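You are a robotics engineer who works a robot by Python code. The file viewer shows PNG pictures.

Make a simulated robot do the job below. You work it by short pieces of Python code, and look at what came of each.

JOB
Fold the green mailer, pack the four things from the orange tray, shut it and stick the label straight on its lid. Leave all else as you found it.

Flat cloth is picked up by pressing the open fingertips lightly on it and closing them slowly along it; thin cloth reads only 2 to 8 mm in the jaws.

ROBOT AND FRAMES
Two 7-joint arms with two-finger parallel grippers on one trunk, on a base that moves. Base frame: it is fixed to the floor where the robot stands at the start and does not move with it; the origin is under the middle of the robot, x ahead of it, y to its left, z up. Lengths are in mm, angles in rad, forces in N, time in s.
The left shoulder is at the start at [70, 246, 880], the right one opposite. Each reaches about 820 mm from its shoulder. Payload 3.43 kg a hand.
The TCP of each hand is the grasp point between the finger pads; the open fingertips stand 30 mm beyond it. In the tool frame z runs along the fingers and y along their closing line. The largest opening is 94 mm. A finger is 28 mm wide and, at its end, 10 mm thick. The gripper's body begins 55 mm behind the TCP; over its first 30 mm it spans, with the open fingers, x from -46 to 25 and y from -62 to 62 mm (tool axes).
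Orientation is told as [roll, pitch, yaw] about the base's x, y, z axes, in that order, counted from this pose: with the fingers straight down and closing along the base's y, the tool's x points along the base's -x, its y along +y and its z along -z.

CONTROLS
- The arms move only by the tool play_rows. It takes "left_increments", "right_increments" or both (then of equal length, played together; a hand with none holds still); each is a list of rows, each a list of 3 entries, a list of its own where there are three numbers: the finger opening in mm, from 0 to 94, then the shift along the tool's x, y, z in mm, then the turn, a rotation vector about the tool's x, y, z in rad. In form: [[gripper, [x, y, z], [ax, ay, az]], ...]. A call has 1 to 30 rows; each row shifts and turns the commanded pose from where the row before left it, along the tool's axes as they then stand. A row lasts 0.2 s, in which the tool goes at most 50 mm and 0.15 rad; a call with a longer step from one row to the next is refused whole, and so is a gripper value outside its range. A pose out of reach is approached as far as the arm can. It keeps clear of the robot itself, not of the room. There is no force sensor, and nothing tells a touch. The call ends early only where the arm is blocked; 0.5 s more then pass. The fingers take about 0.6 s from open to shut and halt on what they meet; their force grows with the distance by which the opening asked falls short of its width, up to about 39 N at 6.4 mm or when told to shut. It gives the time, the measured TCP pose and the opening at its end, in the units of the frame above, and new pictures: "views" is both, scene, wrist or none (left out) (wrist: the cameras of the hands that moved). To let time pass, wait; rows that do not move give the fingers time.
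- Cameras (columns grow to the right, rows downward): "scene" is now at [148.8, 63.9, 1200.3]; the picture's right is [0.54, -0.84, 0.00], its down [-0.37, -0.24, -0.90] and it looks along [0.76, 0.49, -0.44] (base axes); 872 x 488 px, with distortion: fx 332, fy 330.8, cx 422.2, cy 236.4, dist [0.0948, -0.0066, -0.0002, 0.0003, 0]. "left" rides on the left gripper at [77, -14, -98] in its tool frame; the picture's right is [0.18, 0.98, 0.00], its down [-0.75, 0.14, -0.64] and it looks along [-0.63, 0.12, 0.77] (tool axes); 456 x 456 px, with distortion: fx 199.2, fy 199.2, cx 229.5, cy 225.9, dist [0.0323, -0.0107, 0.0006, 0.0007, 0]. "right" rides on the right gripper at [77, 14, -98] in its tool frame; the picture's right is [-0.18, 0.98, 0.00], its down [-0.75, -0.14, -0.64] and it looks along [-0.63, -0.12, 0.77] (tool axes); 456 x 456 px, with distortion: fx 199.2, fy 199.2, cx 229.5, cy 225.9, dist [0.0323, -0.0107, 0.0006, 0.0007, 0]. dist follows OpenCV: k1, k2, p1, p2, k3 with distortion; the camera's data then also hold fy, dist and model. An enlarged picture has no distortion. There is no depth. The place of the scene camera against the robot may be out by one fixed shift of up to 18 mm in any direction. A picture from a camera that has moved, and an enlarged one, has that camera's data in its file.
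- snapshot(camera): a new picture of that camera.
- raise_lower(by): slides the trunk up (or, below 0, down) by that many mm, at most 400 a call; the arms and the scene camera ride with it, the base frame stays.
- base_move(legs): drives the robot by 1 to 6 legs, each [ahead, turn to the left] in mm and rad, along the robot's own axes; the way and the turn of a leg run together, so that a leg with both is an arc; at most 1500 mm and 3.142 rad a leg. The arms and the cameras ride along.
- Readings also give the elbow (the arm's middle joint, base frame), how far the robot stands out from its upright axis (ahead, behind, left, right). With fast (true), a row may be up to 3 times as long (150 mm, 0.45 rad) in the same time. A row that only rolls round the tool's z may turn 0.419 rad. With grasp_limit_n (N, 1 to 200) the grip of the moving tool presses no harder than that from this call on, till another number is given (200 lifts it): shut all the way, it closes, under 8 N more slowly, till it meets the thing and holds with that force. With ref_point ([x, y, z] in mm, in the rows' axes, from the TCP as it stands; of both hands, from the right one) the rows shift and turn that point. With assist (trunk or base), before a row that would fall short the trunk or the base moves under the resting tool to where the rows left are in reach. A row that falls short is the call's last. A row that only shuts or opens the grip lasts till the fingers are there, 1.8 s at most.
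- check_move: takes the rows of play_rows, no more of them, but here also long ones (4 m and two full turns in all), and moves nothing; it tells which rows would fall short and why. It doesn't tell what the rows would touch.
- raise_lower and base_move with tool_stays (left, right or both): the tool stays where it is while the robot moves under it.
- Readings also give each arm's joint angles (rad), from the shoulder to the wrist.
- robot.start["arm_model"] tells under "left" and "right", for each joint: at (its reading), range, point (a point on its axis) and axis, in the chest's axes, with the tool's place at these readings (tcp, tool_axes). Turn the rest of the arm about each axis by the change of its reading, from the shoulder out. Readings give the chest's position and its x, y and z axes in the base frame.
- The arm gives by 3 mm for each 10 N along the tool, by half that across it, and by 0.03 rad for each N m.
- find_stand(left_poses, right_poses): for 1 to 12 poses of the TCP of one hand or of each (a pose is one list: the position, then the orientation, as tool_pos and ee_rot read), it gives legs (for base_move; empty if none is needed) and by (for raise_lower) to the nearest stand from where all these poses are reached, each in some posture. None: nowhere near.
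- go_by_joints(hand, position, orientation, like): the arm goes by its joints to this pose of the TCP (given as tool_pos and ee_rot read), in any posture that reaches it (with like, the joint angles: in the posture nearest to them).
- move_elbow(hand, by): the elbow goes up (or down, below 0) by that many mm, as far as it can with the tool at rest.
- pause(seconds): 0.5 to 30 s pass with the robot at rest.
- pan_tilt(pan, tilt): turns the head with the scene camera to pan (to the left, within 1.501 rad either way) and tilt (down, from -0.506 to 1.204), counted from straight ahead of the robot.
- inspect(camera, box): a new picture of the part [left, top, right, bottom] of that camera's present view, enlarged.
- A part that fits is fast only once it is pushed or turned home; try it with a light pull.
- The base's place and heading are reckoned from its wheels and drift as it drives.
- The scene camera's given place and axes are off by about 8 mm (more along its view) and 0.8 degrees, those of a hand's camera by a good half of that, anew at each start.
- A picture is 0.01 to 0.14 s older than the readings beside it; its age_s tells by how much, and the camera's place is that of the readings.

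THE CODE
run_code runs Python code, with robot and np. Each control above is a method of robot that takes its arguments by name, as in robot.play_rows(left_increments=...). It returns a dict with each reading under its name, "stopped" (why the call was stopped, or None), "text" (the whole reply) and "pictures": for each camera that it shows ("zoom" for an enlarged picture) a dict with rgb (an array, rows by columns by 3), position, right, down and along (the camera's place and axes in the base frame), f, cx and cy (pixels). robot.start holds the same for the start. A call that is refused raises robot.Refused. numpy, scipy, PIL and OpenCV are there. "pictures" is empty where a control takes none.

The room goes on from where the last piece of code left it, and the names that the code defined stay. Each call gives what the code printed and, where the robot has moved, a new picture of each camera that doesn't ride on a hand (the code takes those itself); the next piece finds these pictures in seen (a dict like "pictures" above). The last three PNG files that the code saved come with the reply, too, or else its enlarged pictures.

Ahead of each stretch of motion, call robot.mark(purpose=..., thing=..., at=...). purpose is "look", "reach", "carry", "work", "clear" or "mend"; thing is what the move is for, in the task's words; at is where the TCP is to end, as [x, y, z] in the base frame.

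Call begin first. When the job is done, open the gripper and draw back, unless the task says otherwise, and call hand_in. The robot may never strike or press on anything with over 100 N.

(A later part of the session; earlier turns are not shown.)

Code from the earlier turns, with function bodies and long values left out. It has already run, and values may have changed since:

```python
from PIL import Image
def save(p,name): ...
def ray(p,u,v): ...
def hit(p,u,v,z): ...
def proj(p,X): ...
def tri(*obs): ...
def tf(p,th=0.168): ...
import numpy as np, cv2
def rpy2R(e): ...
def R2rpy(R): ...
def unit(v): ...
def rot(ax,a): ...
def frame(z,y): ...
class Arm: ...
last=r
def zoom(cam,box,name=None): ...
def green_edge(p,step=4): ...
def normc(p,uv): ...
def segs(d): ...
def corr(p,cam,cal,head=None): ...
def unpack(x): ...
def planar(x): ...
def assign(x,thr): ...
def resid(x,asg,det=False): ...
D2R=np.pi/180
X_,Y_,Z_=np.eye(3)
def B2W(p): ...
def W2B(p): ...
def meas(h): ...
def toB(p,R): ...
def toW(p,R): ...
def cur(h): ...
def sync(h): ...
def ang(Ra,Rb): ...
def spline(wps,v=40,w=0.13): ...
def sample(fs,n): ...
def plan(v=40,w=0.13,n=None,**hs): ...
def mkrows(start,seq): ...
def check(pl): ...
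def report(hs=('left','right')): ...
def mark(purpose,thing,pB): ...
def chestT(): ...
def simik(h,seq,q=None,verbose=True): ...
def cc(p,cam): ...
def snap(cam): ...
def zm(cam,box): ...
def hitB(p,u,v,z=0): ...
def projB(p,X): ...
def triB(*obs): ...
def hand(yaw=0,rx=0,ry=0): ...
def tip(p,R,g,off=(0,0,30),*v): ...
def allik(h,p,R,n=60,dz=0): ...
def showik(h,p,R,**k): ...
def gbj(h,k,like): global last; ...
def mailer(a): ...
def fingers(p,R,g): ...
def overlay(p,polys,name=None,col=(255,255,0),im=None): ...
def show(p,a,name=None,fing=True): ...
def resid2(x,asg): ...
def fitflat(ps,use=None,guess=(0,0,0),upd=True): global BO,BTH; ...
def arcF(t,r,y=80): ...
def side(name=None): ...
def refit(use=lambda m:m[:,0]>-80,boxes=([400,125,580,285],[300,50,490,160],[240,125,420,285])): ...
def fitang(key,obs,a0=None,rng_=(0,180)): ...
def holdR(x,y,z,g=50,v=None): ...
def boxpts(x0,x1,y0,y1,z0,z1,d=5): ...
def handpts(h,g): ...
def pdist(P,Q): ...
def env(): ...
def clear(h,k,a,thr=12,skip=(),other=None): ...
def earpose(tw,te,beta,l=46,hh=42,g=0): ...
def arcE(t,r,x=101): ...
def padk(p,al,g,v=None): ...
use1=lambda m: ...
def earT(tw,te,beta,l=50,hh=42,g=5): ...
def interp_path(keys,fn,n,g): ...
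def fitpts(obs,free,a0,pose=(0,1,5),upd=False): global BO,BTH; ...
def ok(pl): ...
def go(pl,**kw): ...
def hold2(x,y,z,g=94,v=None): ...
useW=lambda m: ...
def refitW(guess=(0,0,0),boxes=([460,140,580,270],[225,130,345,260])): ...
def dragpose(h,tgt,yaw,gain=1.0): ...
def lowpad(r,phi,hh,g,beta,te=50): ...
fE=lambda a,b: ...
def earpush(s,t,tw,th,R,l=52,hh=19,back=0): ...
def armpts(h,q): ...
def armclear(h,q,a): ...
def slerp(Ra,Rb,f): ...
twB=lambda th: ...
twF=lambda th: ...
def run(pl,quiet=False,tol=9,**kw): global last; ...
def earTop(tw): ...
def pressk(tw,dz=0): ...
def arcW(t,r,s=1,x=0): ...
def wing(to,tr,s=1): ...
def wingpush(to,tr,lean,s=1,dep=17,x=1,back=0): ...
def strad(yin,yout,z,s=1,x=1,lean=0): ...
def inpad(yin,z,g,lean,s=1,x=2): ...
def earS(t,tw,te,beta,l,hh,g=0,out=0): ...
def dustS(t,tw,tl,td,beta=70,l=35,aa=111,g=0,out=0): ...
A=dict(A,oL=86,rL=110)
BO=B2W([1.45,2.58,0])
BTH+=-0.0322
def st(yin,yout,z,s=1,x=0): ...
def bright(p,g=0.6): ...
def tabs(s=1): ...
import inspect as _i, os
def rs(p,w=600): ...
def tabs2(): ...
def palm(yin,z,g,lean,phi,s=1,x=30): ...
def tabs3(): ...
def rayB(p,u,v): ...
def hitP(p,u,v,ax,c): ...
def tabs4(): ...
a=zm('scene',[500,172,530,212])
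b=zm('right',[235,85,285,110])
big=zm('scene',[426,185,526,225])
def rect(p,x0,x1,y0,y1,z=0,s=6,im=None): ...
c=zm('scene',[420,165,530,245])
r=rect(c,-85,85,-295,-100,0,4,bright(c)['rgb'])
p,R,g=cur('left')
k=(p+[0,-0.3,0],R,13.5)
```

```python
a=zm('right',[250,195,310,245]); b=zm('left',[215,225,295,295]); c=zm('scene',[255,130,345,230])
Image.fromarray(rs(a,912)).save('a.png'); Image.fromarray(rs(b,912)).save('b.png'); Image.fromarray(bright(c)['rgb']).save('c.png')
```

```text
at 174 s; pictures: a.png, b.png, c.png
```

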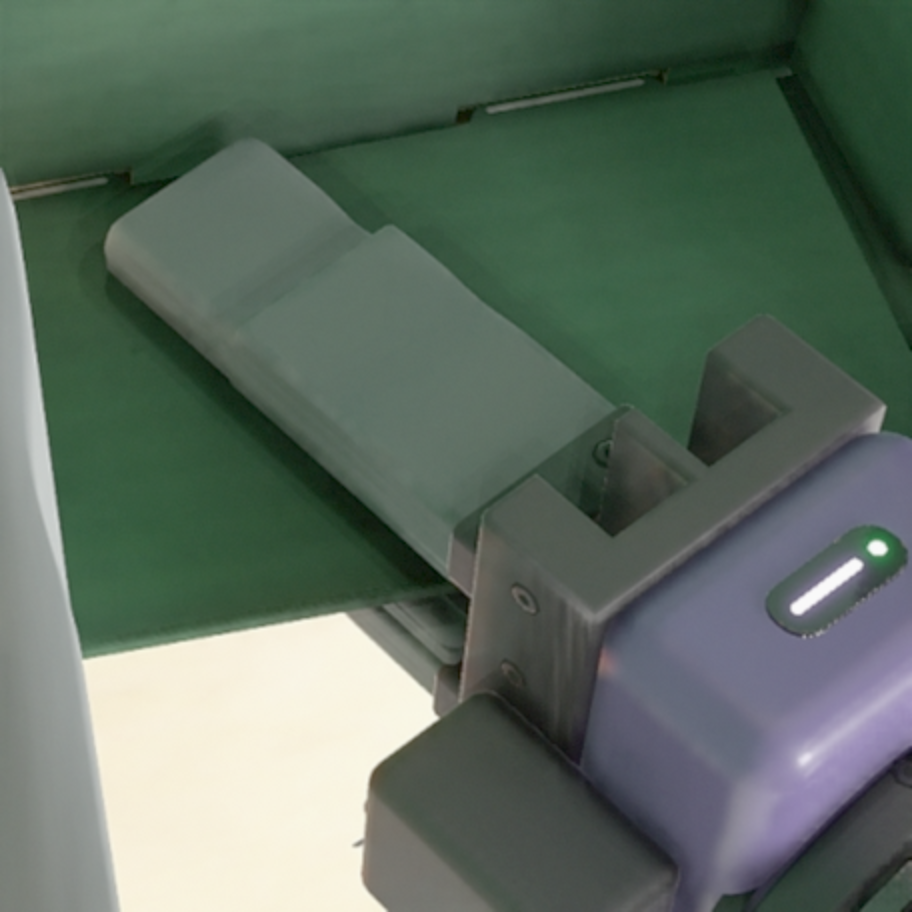

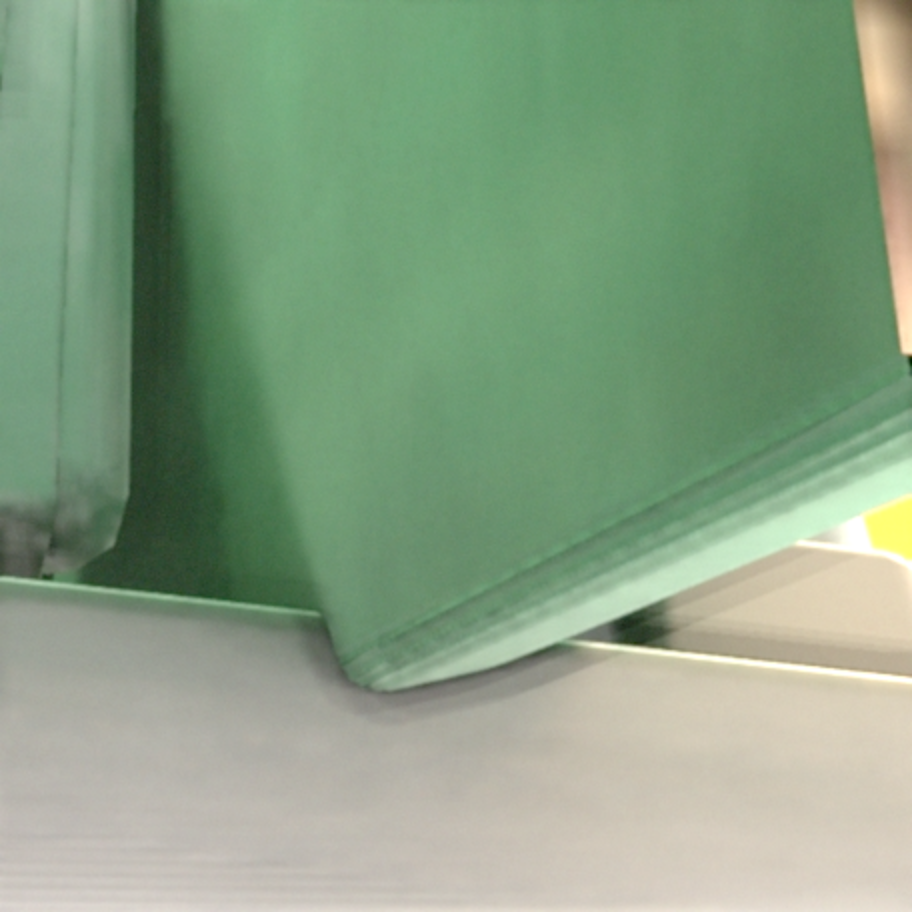

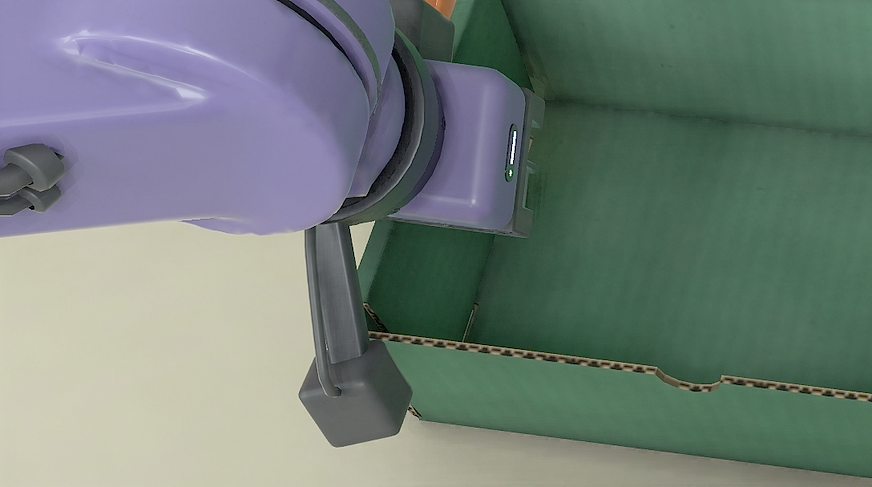

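```python
p,R,g=cur('left'); pm=toB(*meas('left'))[0]
seq=[(p+[0,-.4,5],R,17),(p+[-.3,-.8,10],R,17),(p+[-.6,-1.1,15],R,17),(p+[-.6,-3.5,18],R,21),(p+[-.6,-6,20],R,26),(p+[-.6,-6,20],R,26)]
mark('work','green mailer: check that the left tabs hold',seq[-1][0])
go({'left':seq},tol=19)
tabs4()
```

```text
t 175.9
left B [ 14.6 117.6  44.8] dev [0.3 0.6 0.3] rdev [-0.001, -0.014, -0.005] gap 26.1 q [1.756, 1.038, 1.045, 2.164, -1.89, -1.246, 1.564]
right B [  97.7 -154.2  211.7] dev [-0.8  1.6 -1.3] rdev [-0.001, -0.011, -0.004] gap 2.0 q [1.634, 0.548, 1.7, 1.456, -0.71, -1.801, 0.014]
at 176 s; pictures: scene, a.png, b.png, c.png
```

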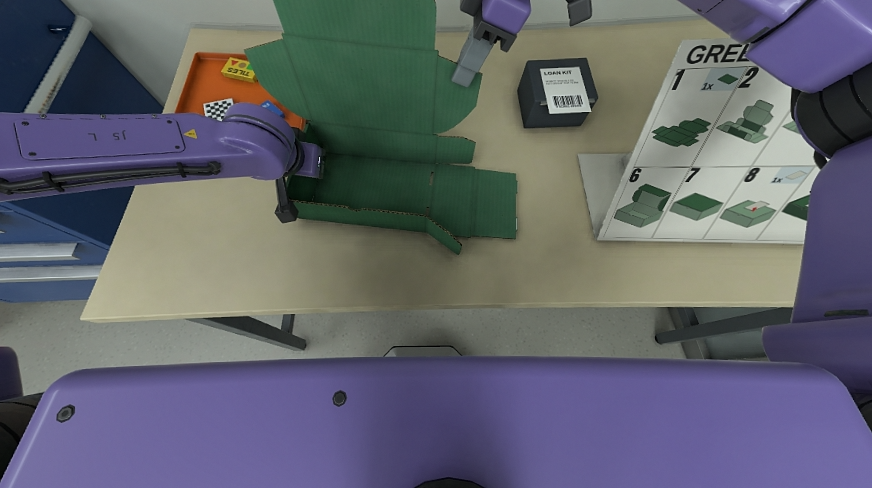

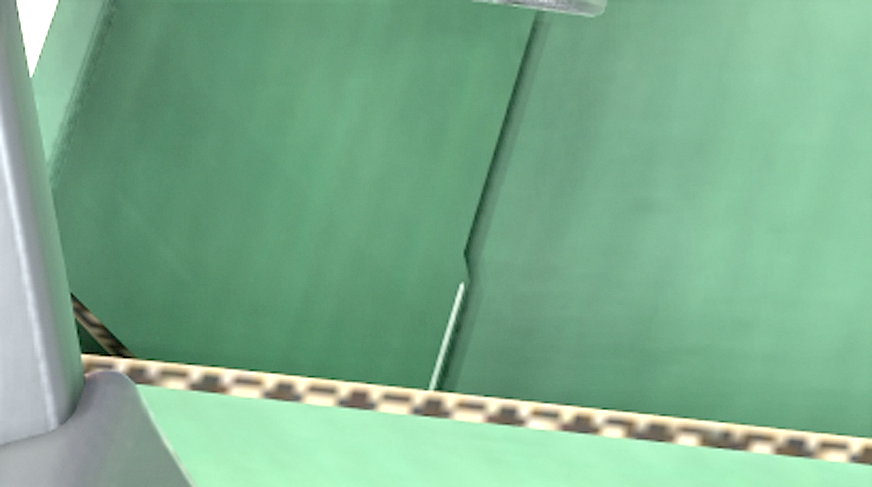

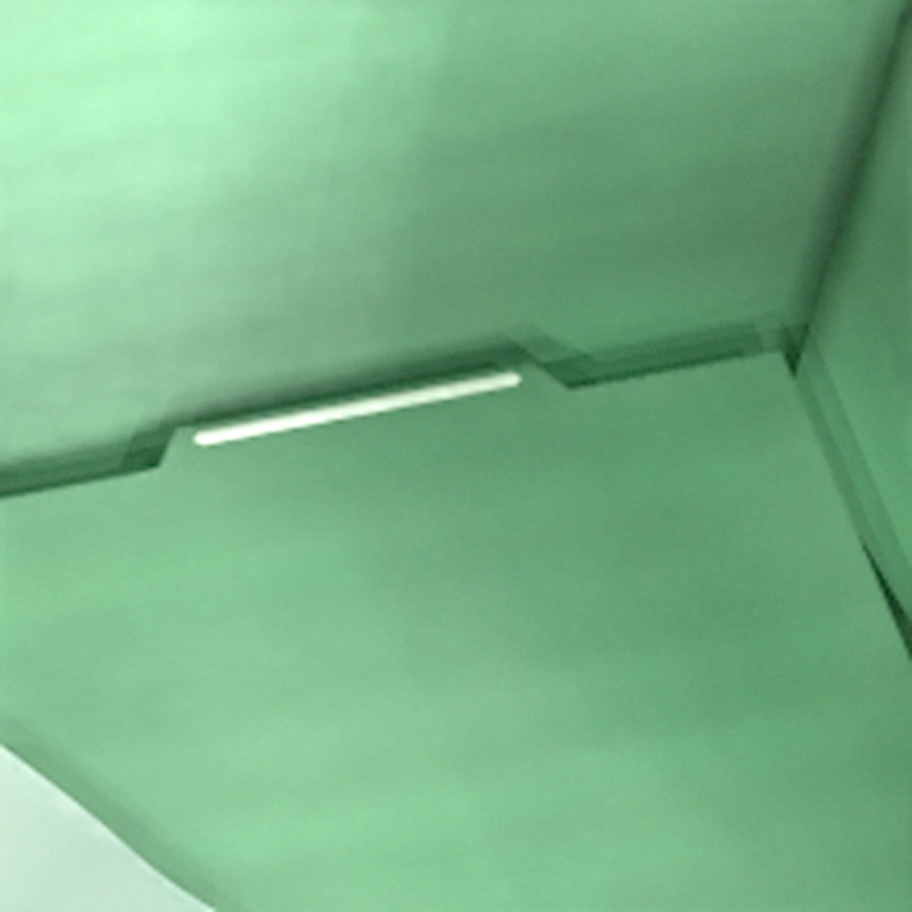

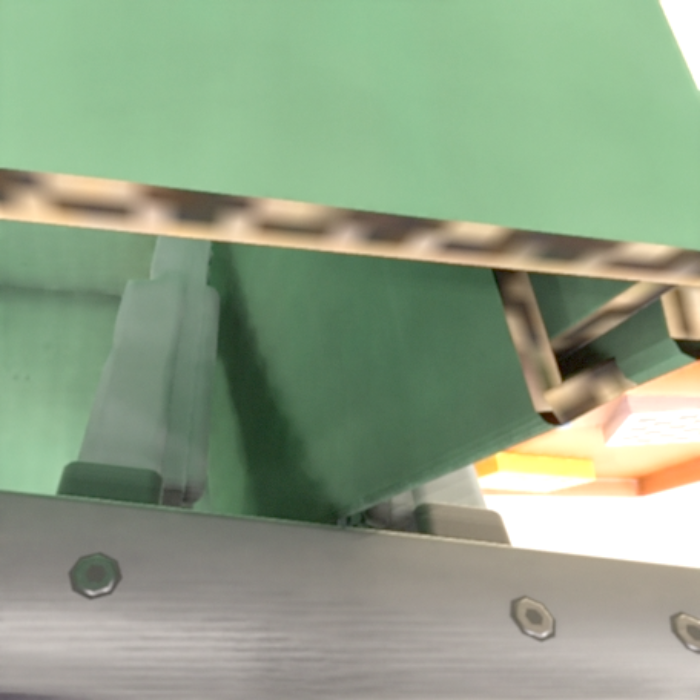

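```python
def wingfit(upd=False,box=[420,160,535,250]):
    global BO,BTH
    c=zm('scene',box); r=rect(c,-90,90,-300,-95,0,4,bright(c)['rgb']); Image.fromarray(r).save('a.png')
    g=r.astype(float).mean(2); out=[]
    for row in range(100,560,40):
        pr_=g[row-5:row+5].mean(0); gr=np.gradient(pr_); 
        d=pr_-cv2.GaussianBlur(pr_[None],(0,0),5)[0]
        f=lambda y0,y1:-95-(int((-95-y0)*4)+np.argmin(d[int((-95-y0)*4):int((-95-y1)*4)]))/4
        out.append((90-row/4,f(-190,-200.5),f(-200.5,-210)))
    return np.array(out),c
o,c=wingfit(); print(o)
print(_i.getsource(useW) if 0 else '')
BOs,BTHs=BO.copy(),BTH
fitflat([c],use=useW,guess=(4,1,-4),upd=False)
```

```text
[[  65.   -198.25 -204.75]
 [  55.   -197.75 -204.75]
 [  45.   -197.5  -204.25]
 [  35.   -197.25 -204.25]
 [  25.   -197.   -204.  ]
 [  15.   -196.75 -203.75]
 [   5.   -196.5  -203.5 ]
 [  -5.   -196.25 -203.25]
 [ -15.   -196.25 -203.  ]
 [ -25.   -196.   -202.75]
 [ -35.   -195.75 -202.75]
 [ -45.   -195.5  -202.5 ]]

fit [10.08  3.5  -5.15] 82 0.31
at 176 s; pictures: a.png
```

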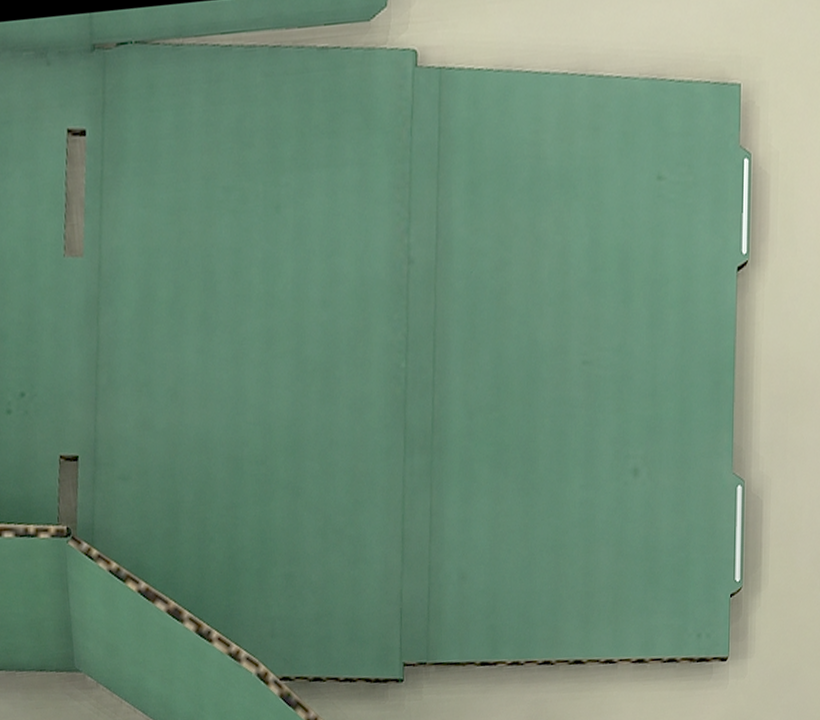

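```python
def cant(zp,lam,phi,yi,g,s=1,xc=-42,yaw=0,ypk=118.5):
    """palm edge height zp over the roll's peak (y=ypk), inner pad's lowest corner at y=yi"""
    R=hand(0,rx=lam*s,ry=-phi)
    ct=R@np.array([12,-s*g/2,29.]); pe=R@np.array([25,0,-55.]); yv=R[:,1]
    py=s*yi-ct[1]; t=(s*ypk-py-pe[1])/yv[1]; E=pe+t*yv
    p=np.array([xc-E[0],py,zp-E[2]]); Z=rot(Z_,yaw*D2R); o=np.array([0,s*120,0.])
    return (o+Z@(p-o),Z@R,g)
def info(k,s=1):
    p,R,g=k; ct=p+R@[12,-s*g/2,29]; lo=min((p+R@[12,-s*(g/2+d),30-d*0.2])[2] for d in (0,8))
    n=R[:,1]*s; po=p+n*(g/2-2.5); yo=(n@po-n[2]*76-n[0]*-10)/n[1]
    pe=p+R@[25,0,-55]; E=pe+R[:,1]*(s*118.5-pe[1])/R[1,1]
    return 'inner tip',ct.round(1),'lowest %.1f'%lo,'outer face at top %.1f'%yo,'palm',E.round(1),'cam',(p+R@[77,-14*s,-98]).round(0)
print(info((*toB(*meas('left')),26.1)))
print(info((np.array([14.1,121.9,38.3]),hand(0,3.75,-27.1),16.0)))
kA=cant(85,11,32,110,33,yaw=-1.4); kB=cant(85,18,36,112.5,34.5,yaw=-1.4); kC=cant(82,18,36,116.2,30.5,yaw=-1.4); kD=cant(74.5,18,36,116.2,30.5,yaw=-1.4)
for k in (kA,kB,kC,kD): print(info(k))
print(clear('left',kD,dict(A,oL=90,rL=180),thr=10,other=cur('right')))
pl=plan(left=[kA,kB],v=12,w=0.08); simik('left',pl['left']+[kC,kD]); print(len(pl['left']),ok(pl))
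```

```text
('inner tip', array([ 18. , 107. ,  12.6]), 'lowest 11.8', 'outer face at top 125.8', 'palm', array([-33.8, 118.5,  81.1]), 'cam', array([-100.,  100.,   92.]))
('inner tip', array([ 16.6, 116. ,   6.6]), 'lowest 5.7', 'outer face at top 124.9', 'palm', array([-33.2, 118.5,  75.7]), 'cam', array([-99., 105.,  89.]))
('inner tip', array([ 13.3, 109.7,  17.8]), 'lowest 16.8', 'outer face at top 130.0', 'palm', array([-42. , 118.5,  84.8]), 'cam', array([-109.,  101.,   90.]))
('inner tip', array([ 17.7, 112.1,  19.6]), 'lowest 17.6', 'outer face at top 128.1', 'palm', array([-42. , 118.5,  84.7]), 'cam', array([-110.,   98.,   82.]))
('inner tip', array([ 17.8, 115.8,  17.8]), 'lowest 15.8', 'outer face at top 127.0', 'palm', array([-42. , 118.5,  81.7]), 'cam', array([-110.,  100.,   80.]))
('inner tip', array([ 17.8, 115.8,  10.3]), 'lowest 8.3', 'outer face at top 124.5', 'palm', array([-42. , 118.5,  74.2]), 'cam', array([-110.,  100.,   72.]))
['f+/oL 6', 'f-/table 8', 'f-/base 5', 'f-/eBL 3', 'f-/oL 3', 'f-/iL 0', 'body/eFL 2', 'body/oL 0', 'body/iL 0', 'cam/F 2', 'cam/eFL 2', 'cam/oL 9']
left maxerr 0.000 maxstep 0.07 q [ 1.74  0.96  0.99  2.23 -2.09 -1.47  1.75] elbowB [-248.  345.  330.]
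4 True
at 176 s; pictures: scene
```

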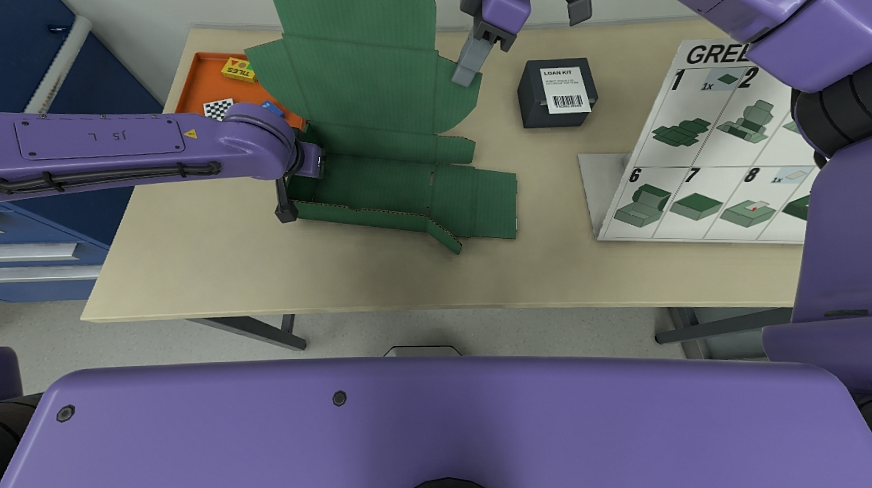

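```python
kA=cant(84.5,11,31,110,29.5,yaw=-1.4); kB=cant(84,18,34,112.5,34.5,yaw=-1.4); kC=cant(81,18,34,116.2,30.5,yaw=-1.4)
for k in (kA,kB,kC): print(info(k))
mark('work','green mailer: press left side wall top down',kC[0])
seq=plan(left=[kA,kB],n=5)['left']+[kC,kC]
go({'left':seq}); print(info((*toB(*meas('left')),last['left_finger_gap'])))
tabs4()
```

```text
('inner tip', array([ 12.2, 109.7,  16.3]), 'lowest 15.3', 'outer face at top 126.2', 'palm', array([-42. , 118.5,  84.3]), 'cam', array([-109.,   99.,   90.]))
('inner tip', array([ 15.6, 112.1,  16.5]), 'lowest 14.5', 'outer face at top 127.1', 'palm', array([-42. , 118.5,  83.7]), 'cam', array([-110.,   97.,   83.]))
('inner tip', array([ 15.7, 115.8,  14.7]), 'lowest 12.7', 'outer face at top 126.0', 'palm', array([-42. , 118.5,  80.7]), 'cam', array([-110.,   99.,   81.]))
t 177.7
left B [  8.5 120.2  48.6] dev [-1.  -0.8 -0.1] rdev [0.003, -0.011, 0.0] gap 30.1 q [1.73, 0.965, 1.016, 2.222, -2.04, -1.501, 1.731]
right B [  97.3 -153.7  211.3] dev [-1.2  2.1 -1.7] rdev [-0.002, -0.006, -0.003] gap 1.8 q [1.628, 0.546, 1.698, 1.454, -0.712, -1.799, 0.012]
('inner tip', array([ 15. , 115.3,  14.7]), 'lowest 12.7', 'outer face at top 124.8', 'palm', array([-43.4, 118.5,  80.3]), 'cam', array([-111.,   98.,   79.]))
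at 178 s; pictures: scene, a.png, b.png, c.png
```

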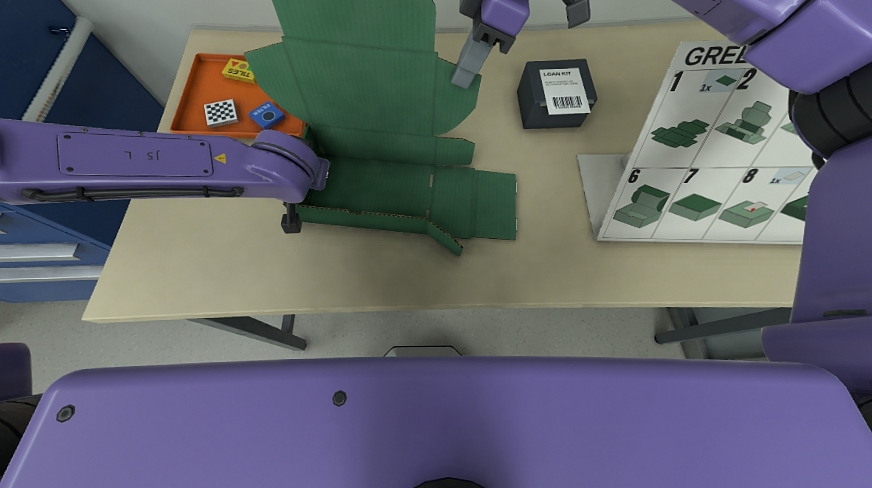

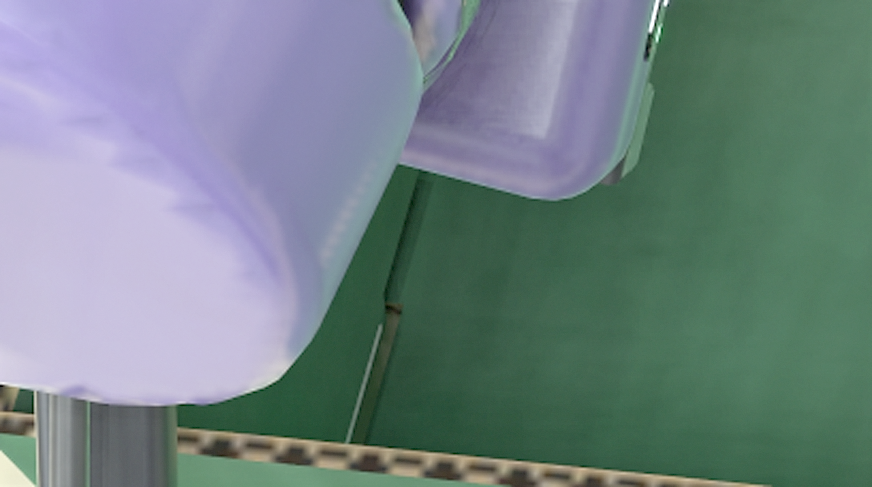

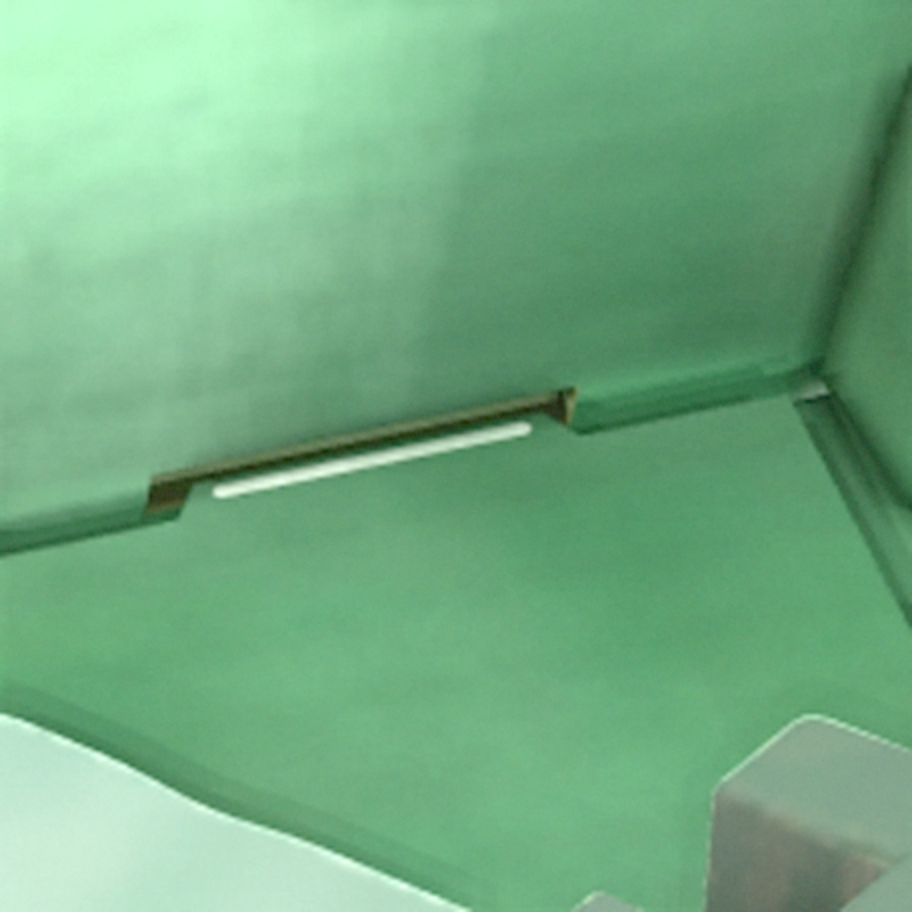

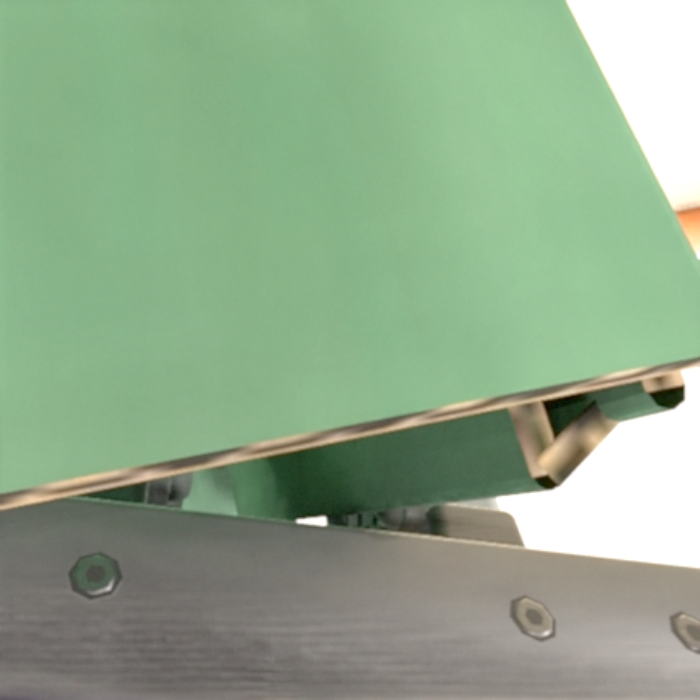

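```python
kD=cant(75,18,34.5,116.0,30.5,yaw=-1.4); kE=(kD[0]+[2.6,1.3,-12],kD[1],30.5)
go(plan(left=[(*cant(77,18,34,116.0,30.5,yaw=-1.4),),kE],n=7),tol=20); print(info((*toB(*meas('left')),last['left_finger_gap'])))
def force(h):
    p,R=toB(*meas(h)); d=p-cur(h)[0]; a=R[:,2]; al=d@a; F=al/0.3*a+(d-al*a)/0.15; return F.round(0),round(float(np.linalg.norm(F)))
print(force('left'))
tabs4()
```

```text
t 179.7
left B [  9.8 119.8  43.3] dev [-2.6 -2.3 12.2] rdev [0.003, 0.007, 0.001] gap 31.2 q [1.721, 0.955, 1.009, 2.199, -2.042, -1.48, 1.717]
right B [  92.7 -155.2  212.9] dev [-5.7  0.6 -0.1] rdev [-0.002, -0.012, -0.003] gap 1.9 q [1.625, 0.546, 1.698, 1.456, -0.717, -1.796, 0.012]
('inner tip', array([ 15.9, 114.4,   9.2]), 'lowest 7.2', 'outer face at top 123.3', 'palm', array([-41.8, 118.5,  75.6]), 'cam', array([-110.,   98.,   75.]))
(array([ 5., -6., 51.]), 51)
at 181 s; pictures: scene, a.png, b.png, c.png
```

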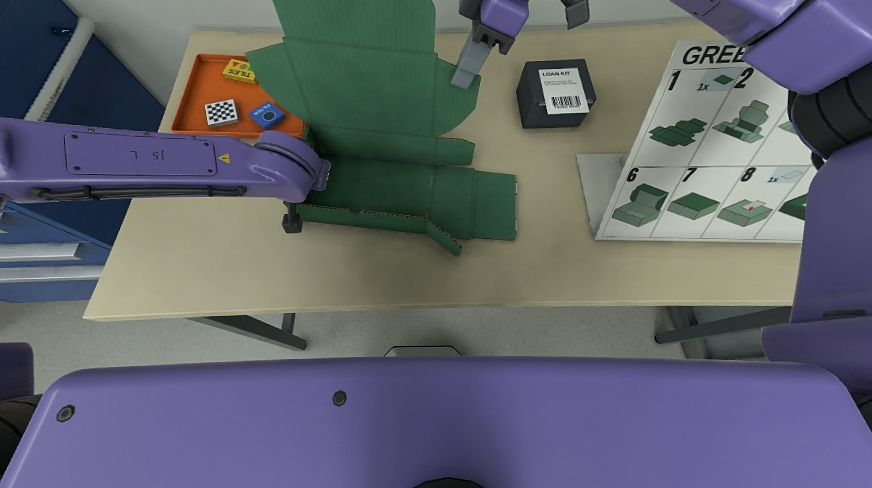

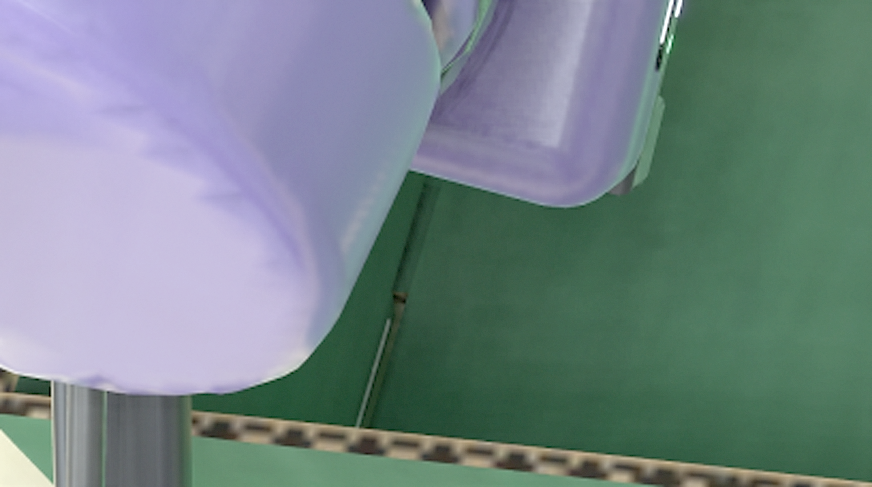

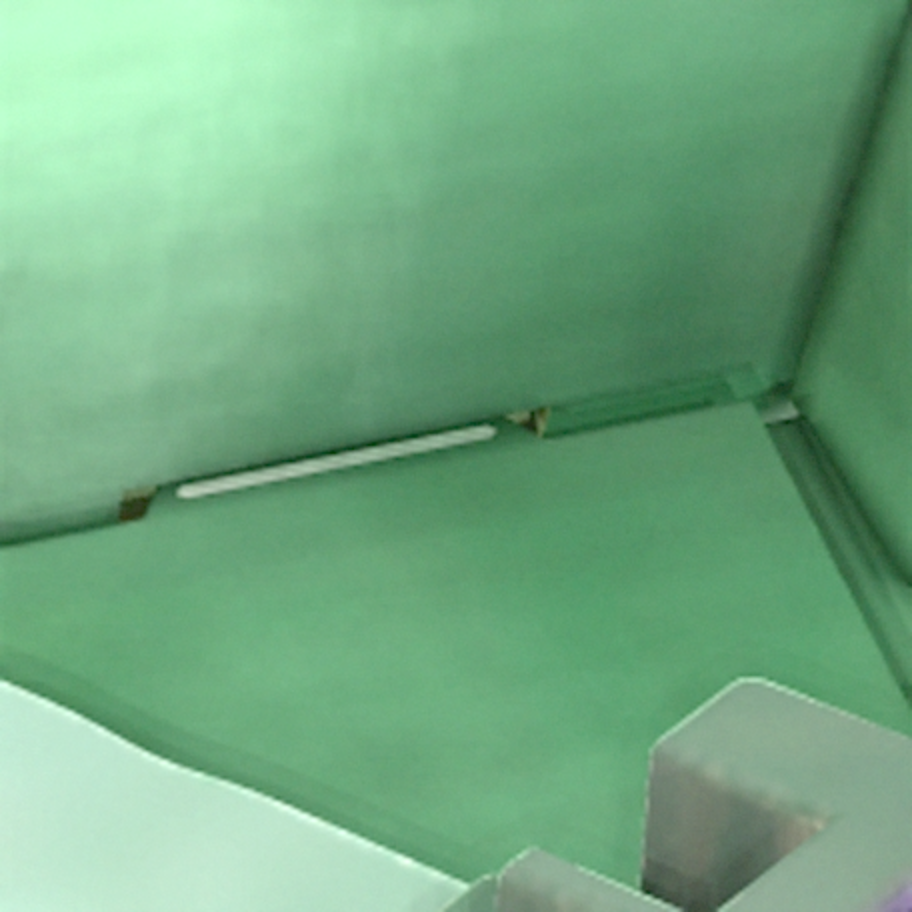

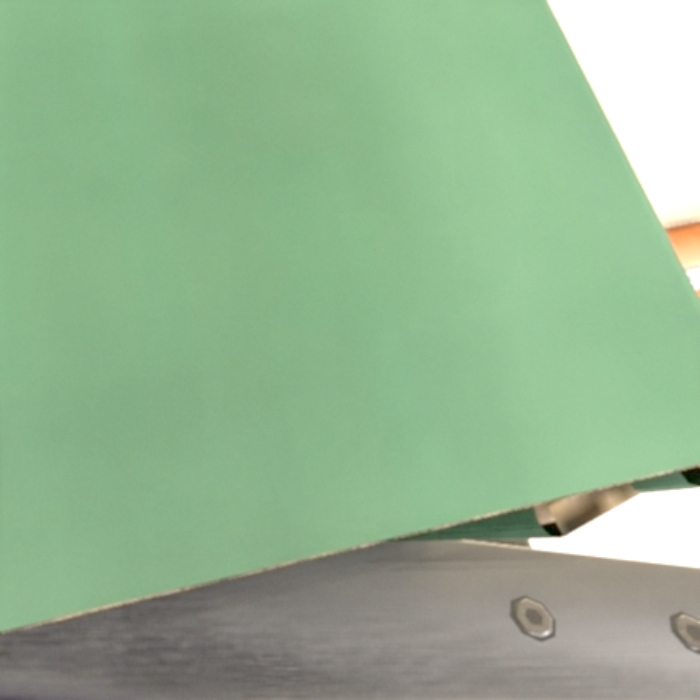

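```python
pz=zm('scene',[290,110,490,260]); A.update(oL=90,rL=180)
im=show(bright(pz),dict(A,B=89,lid=-5),fing=False); Image.fromarray(im).save('a.png'); save(bright(pz),'b.png')
pr=zm('right',[190,20,420,250]); Image.fromarray(cv2.resize(show(bright(pr),A,fing=False),(912,912))).save('c.png')
```

```text
at 181 s; pictures: a.png, b.png, c.png
```

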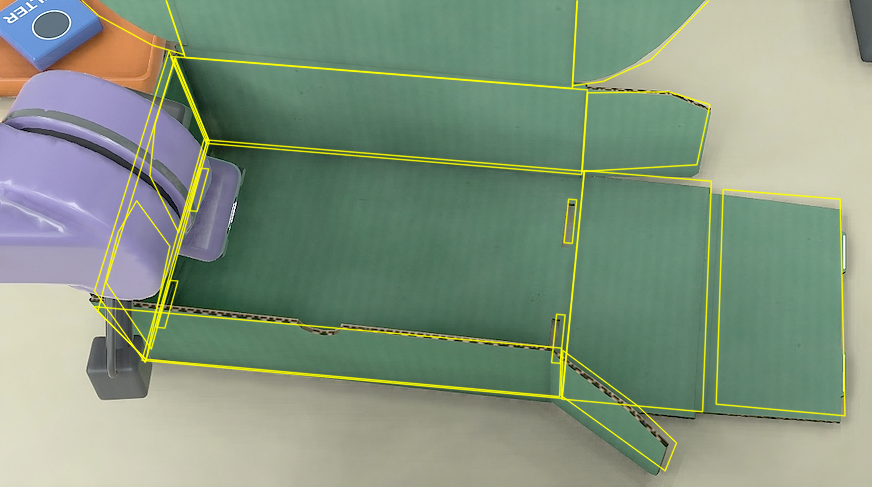

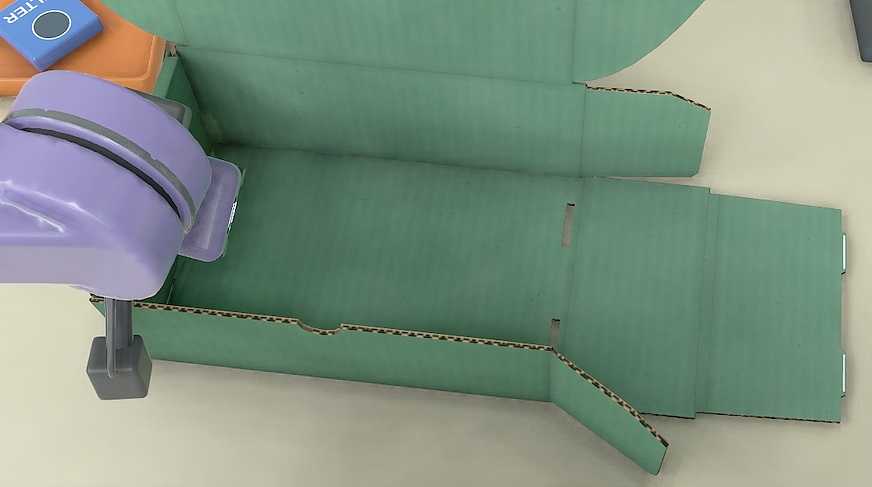

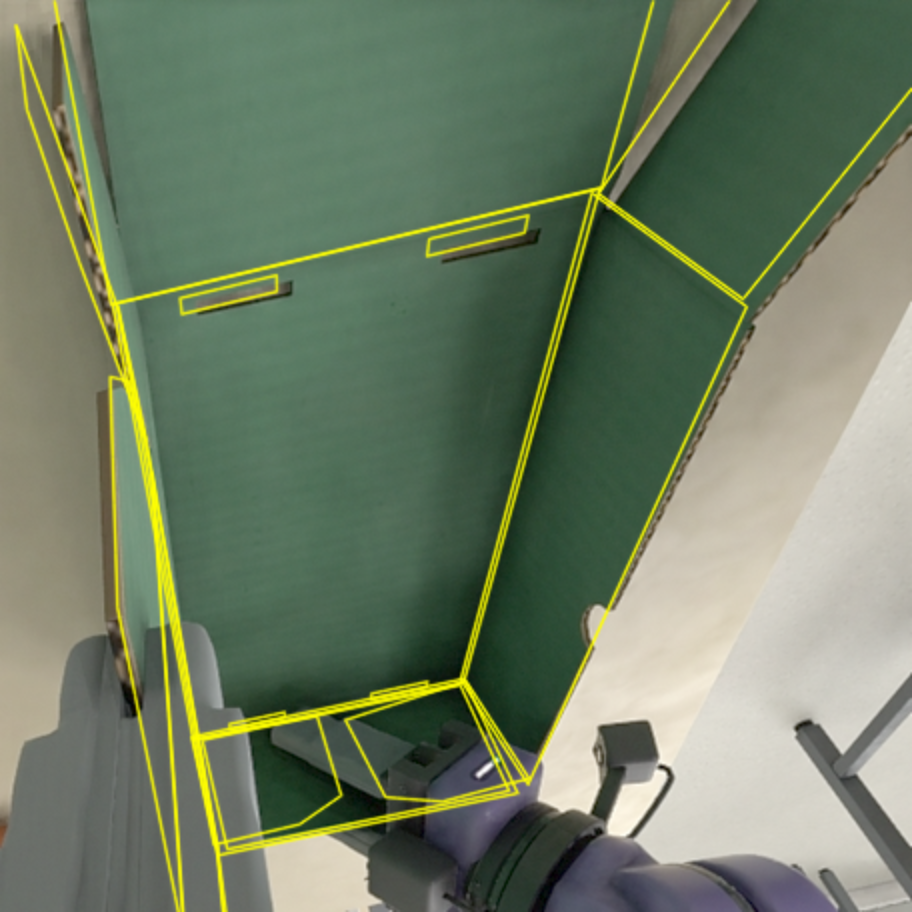

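```python
p,R,g=cur('right'); k=(p+[-12,0,0],R,g)
mark('work','green mailer: stand back wall upright',k[0])
go(plan(right=[k],n=4),tol=20); print(info((*toB(*meas('left')),last['left_finger_gap'])),force('left'),force('right'))
def tabs5():
    a=zm('scene',[304,188,320,202]); c=zm('right',[275,187,305,203]); e=zm('left',[240,200,400,320])
    Image.fromarray(bright(a)['rgb']).save('a.png'); Image.fromarray(rs(c,912)).save('b.png'); Image.fromarray(rs(e,700)).save('c.png')
tabs5()
```

```text
t 182.2
left B [  9.2 119.6  43.3] dev [-3.2 -2.5 12.2] rdev [-0.002, 0.009, -0.007] gap 31.2 q [1.731, 0.963, 1.012, 2.208, -2.033, -1.473, 1.702]
right B [  83.6 -156.3  212.3] dev [-2.9 -0.5 -0.7] rdev [-0.006, -0.028, -0.009] gap 1.9 q [1.639, 0.574, 1.698, 1.52, -0.726, -1.787, 0.049]
('inner tip', array([ 15.2, 114. ,   9.2]), 'lowest 7.2', 'outer face at top 123.4', 'palm', array([-42.4, 118.5,  75.6]), 'cam', array([-110.,   99.,   75.])) (array([ 1., -7., 50.]), 50) (array([-19.,  -4.,  -2.]), 20)
at 182 s; pictures: scene, a.png, b.png, c.png
```

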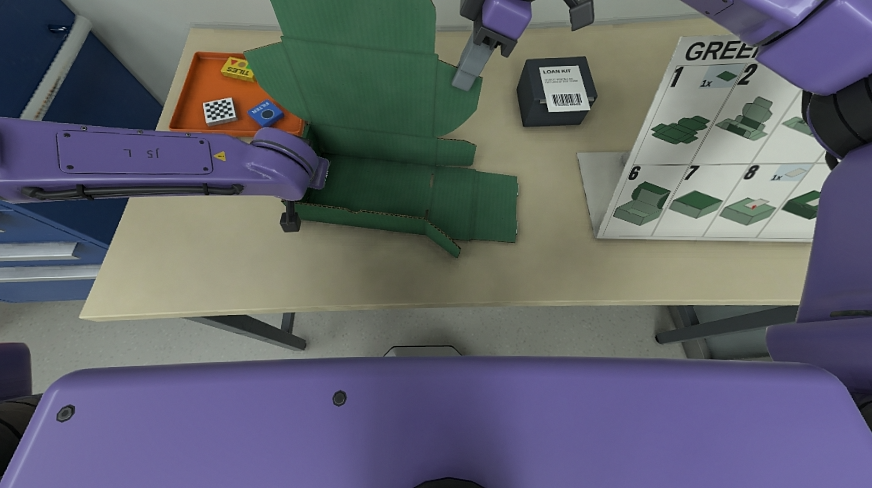

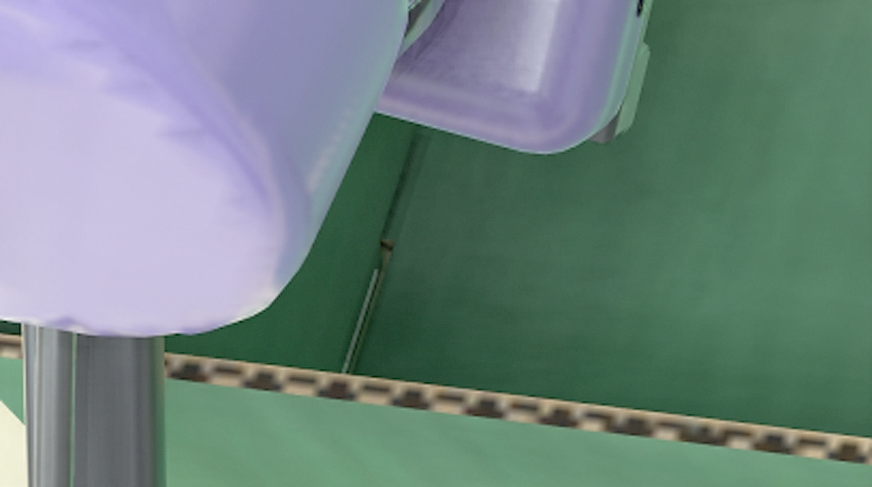

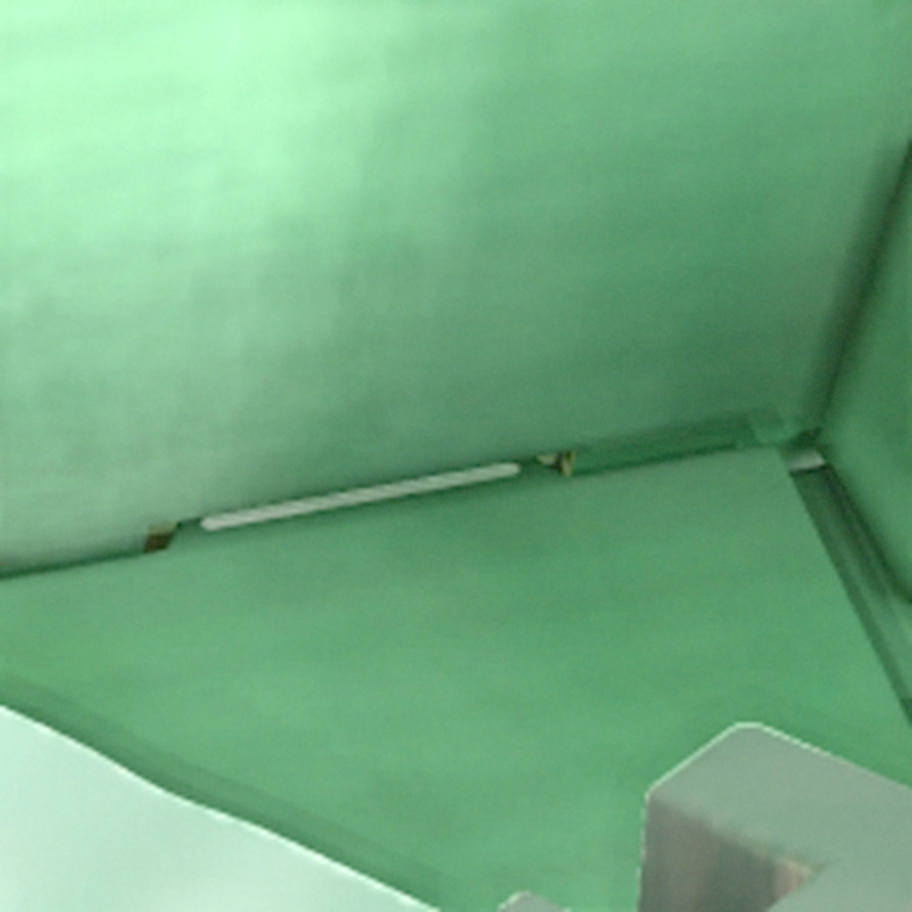

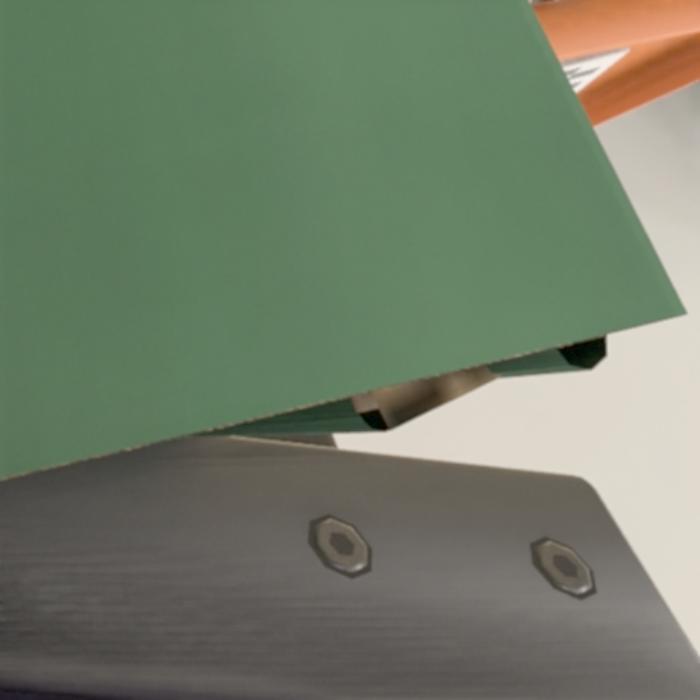

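```python
p,R,g=cur('left'); k=(p+[0,0,0],R,34.5)
mark('work','green mailer: press left side wall top down',k[0])
go({'left':[k,k]},tol=20); print(info((*toB(*meas('left')),last['left_finger_gap'])),force('left'),force('right'))
tabs5()
```

```text
t 183.0
left B [  9.5 119.4  41.6] dev [-2.8 -2.7 10.5] rdev [0.003, 0.013, -0.004] gap 34.2 q [1.731, 0.958, 1.011, 2.203, -2.026, -1.478, 1.703]
right B [  83.4 -156.3  212.4] dev [-3.1 -0.5 -0.6] rdev [-0.005, -0.022, -0.007] gap 1.9 q [1.639, 0.574, 1.698, 1.517, -0.719, -1.791, 0.047]
('inner tip', array([ 15.5, 112.5,   7. ]), 'lowest 5.0', 'outer face at top 124.1', 'palm', array([-41.8, 118.5,  74.3]), 'cam', array([-110.,   98.,   74.])) (array([  1., -10.,  42.]), 43) (array([-20.,  -4.,  -2.]), 21)
at 183 s; pictures: scene, a.png, b.png, c.png
```

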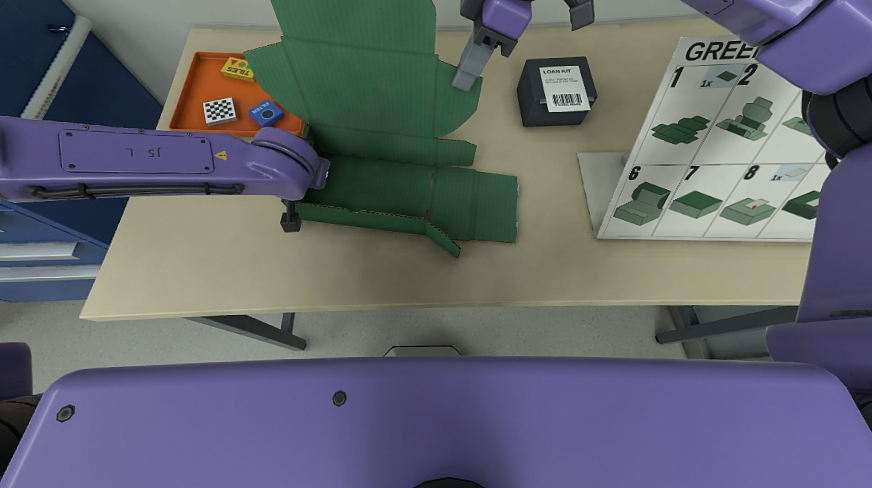

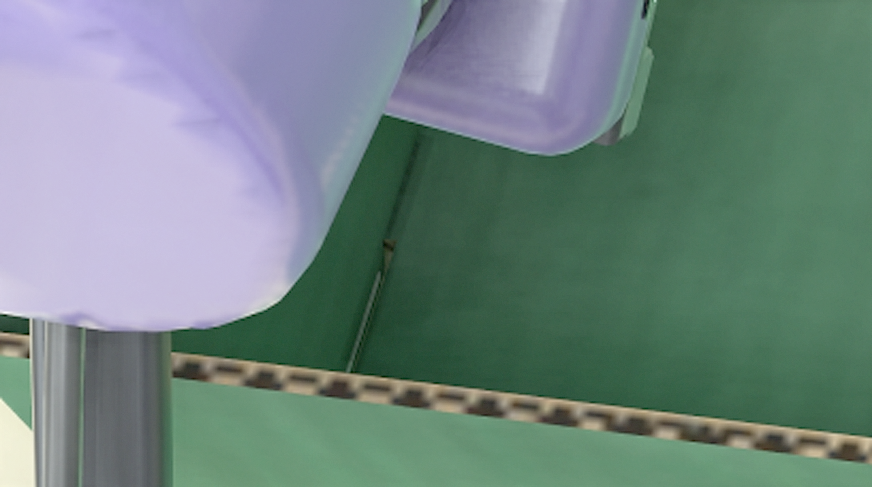

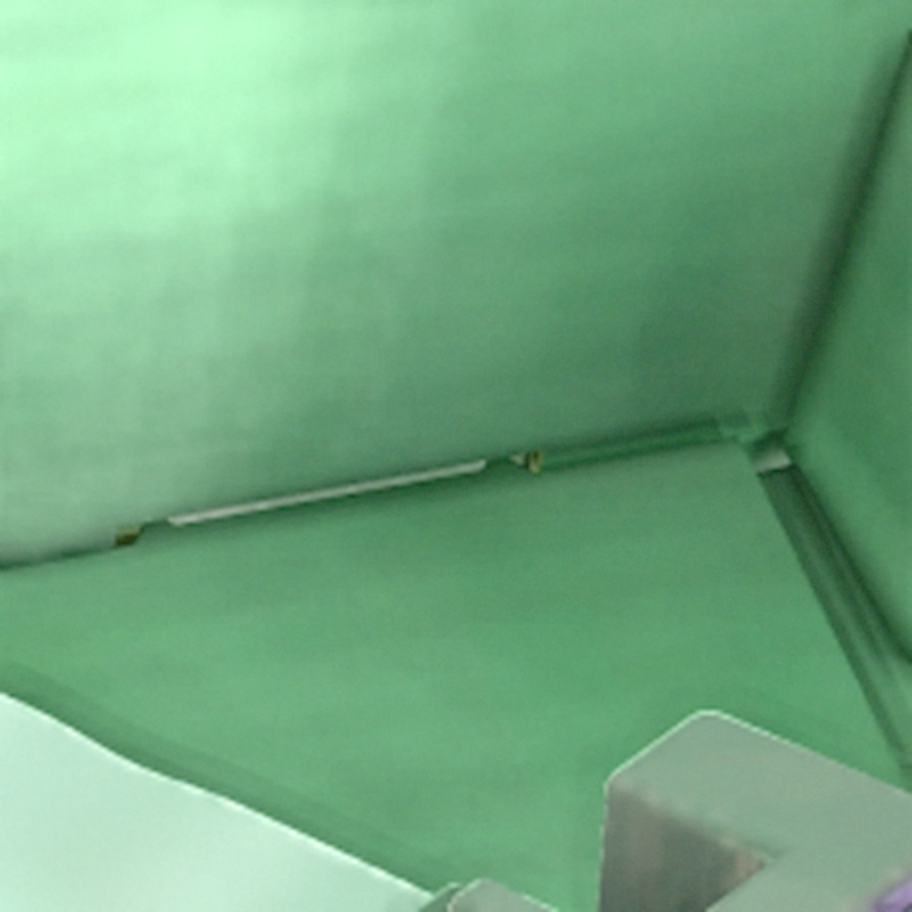

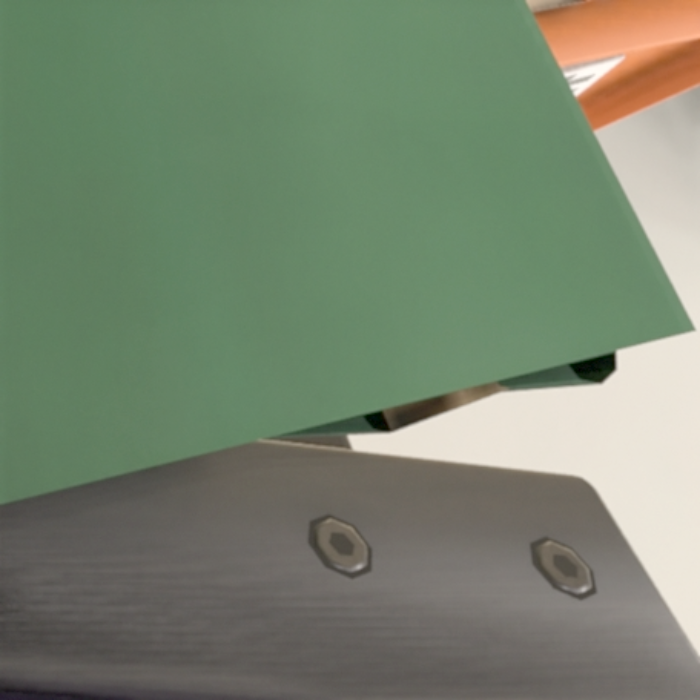

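```python
p,R,g=cur('left'); pm=toB(*meas('left'))[0]
k=(pm-R[:,2]*10,R,56)
mark('clear','green mailer: left side wall',k[0])
go(plan(left=[(p+(pm-p)*0.7,R,36),k],n=5),tol=20); print(force('left'),force('right'))
tabs5()
```

```text
t 184.6
left B [  2.9 118.5  49.1] dev [-0.9  1.6 -0.3] rdev [-0.001, -0.009, -0.005] gap 56.1 q [1.751, 0.977, 1.005, 2.253, -2.039, -1.51, 1.74]
right B [  84.1 -153.8  212.4] dev [-2.4  2.  -0.6] rdev [0.001, -0.006, -0.001] gap 1.9 q [1.637, 0.571, 1.702, 1.51, -0.705, -1.794, 0.044]
(array([-6., 10., -2.]), 12) (array([-16.,  12.,   1.]), 19)
at 185 s; pictures: scene, a.png, b.png, c.png
```

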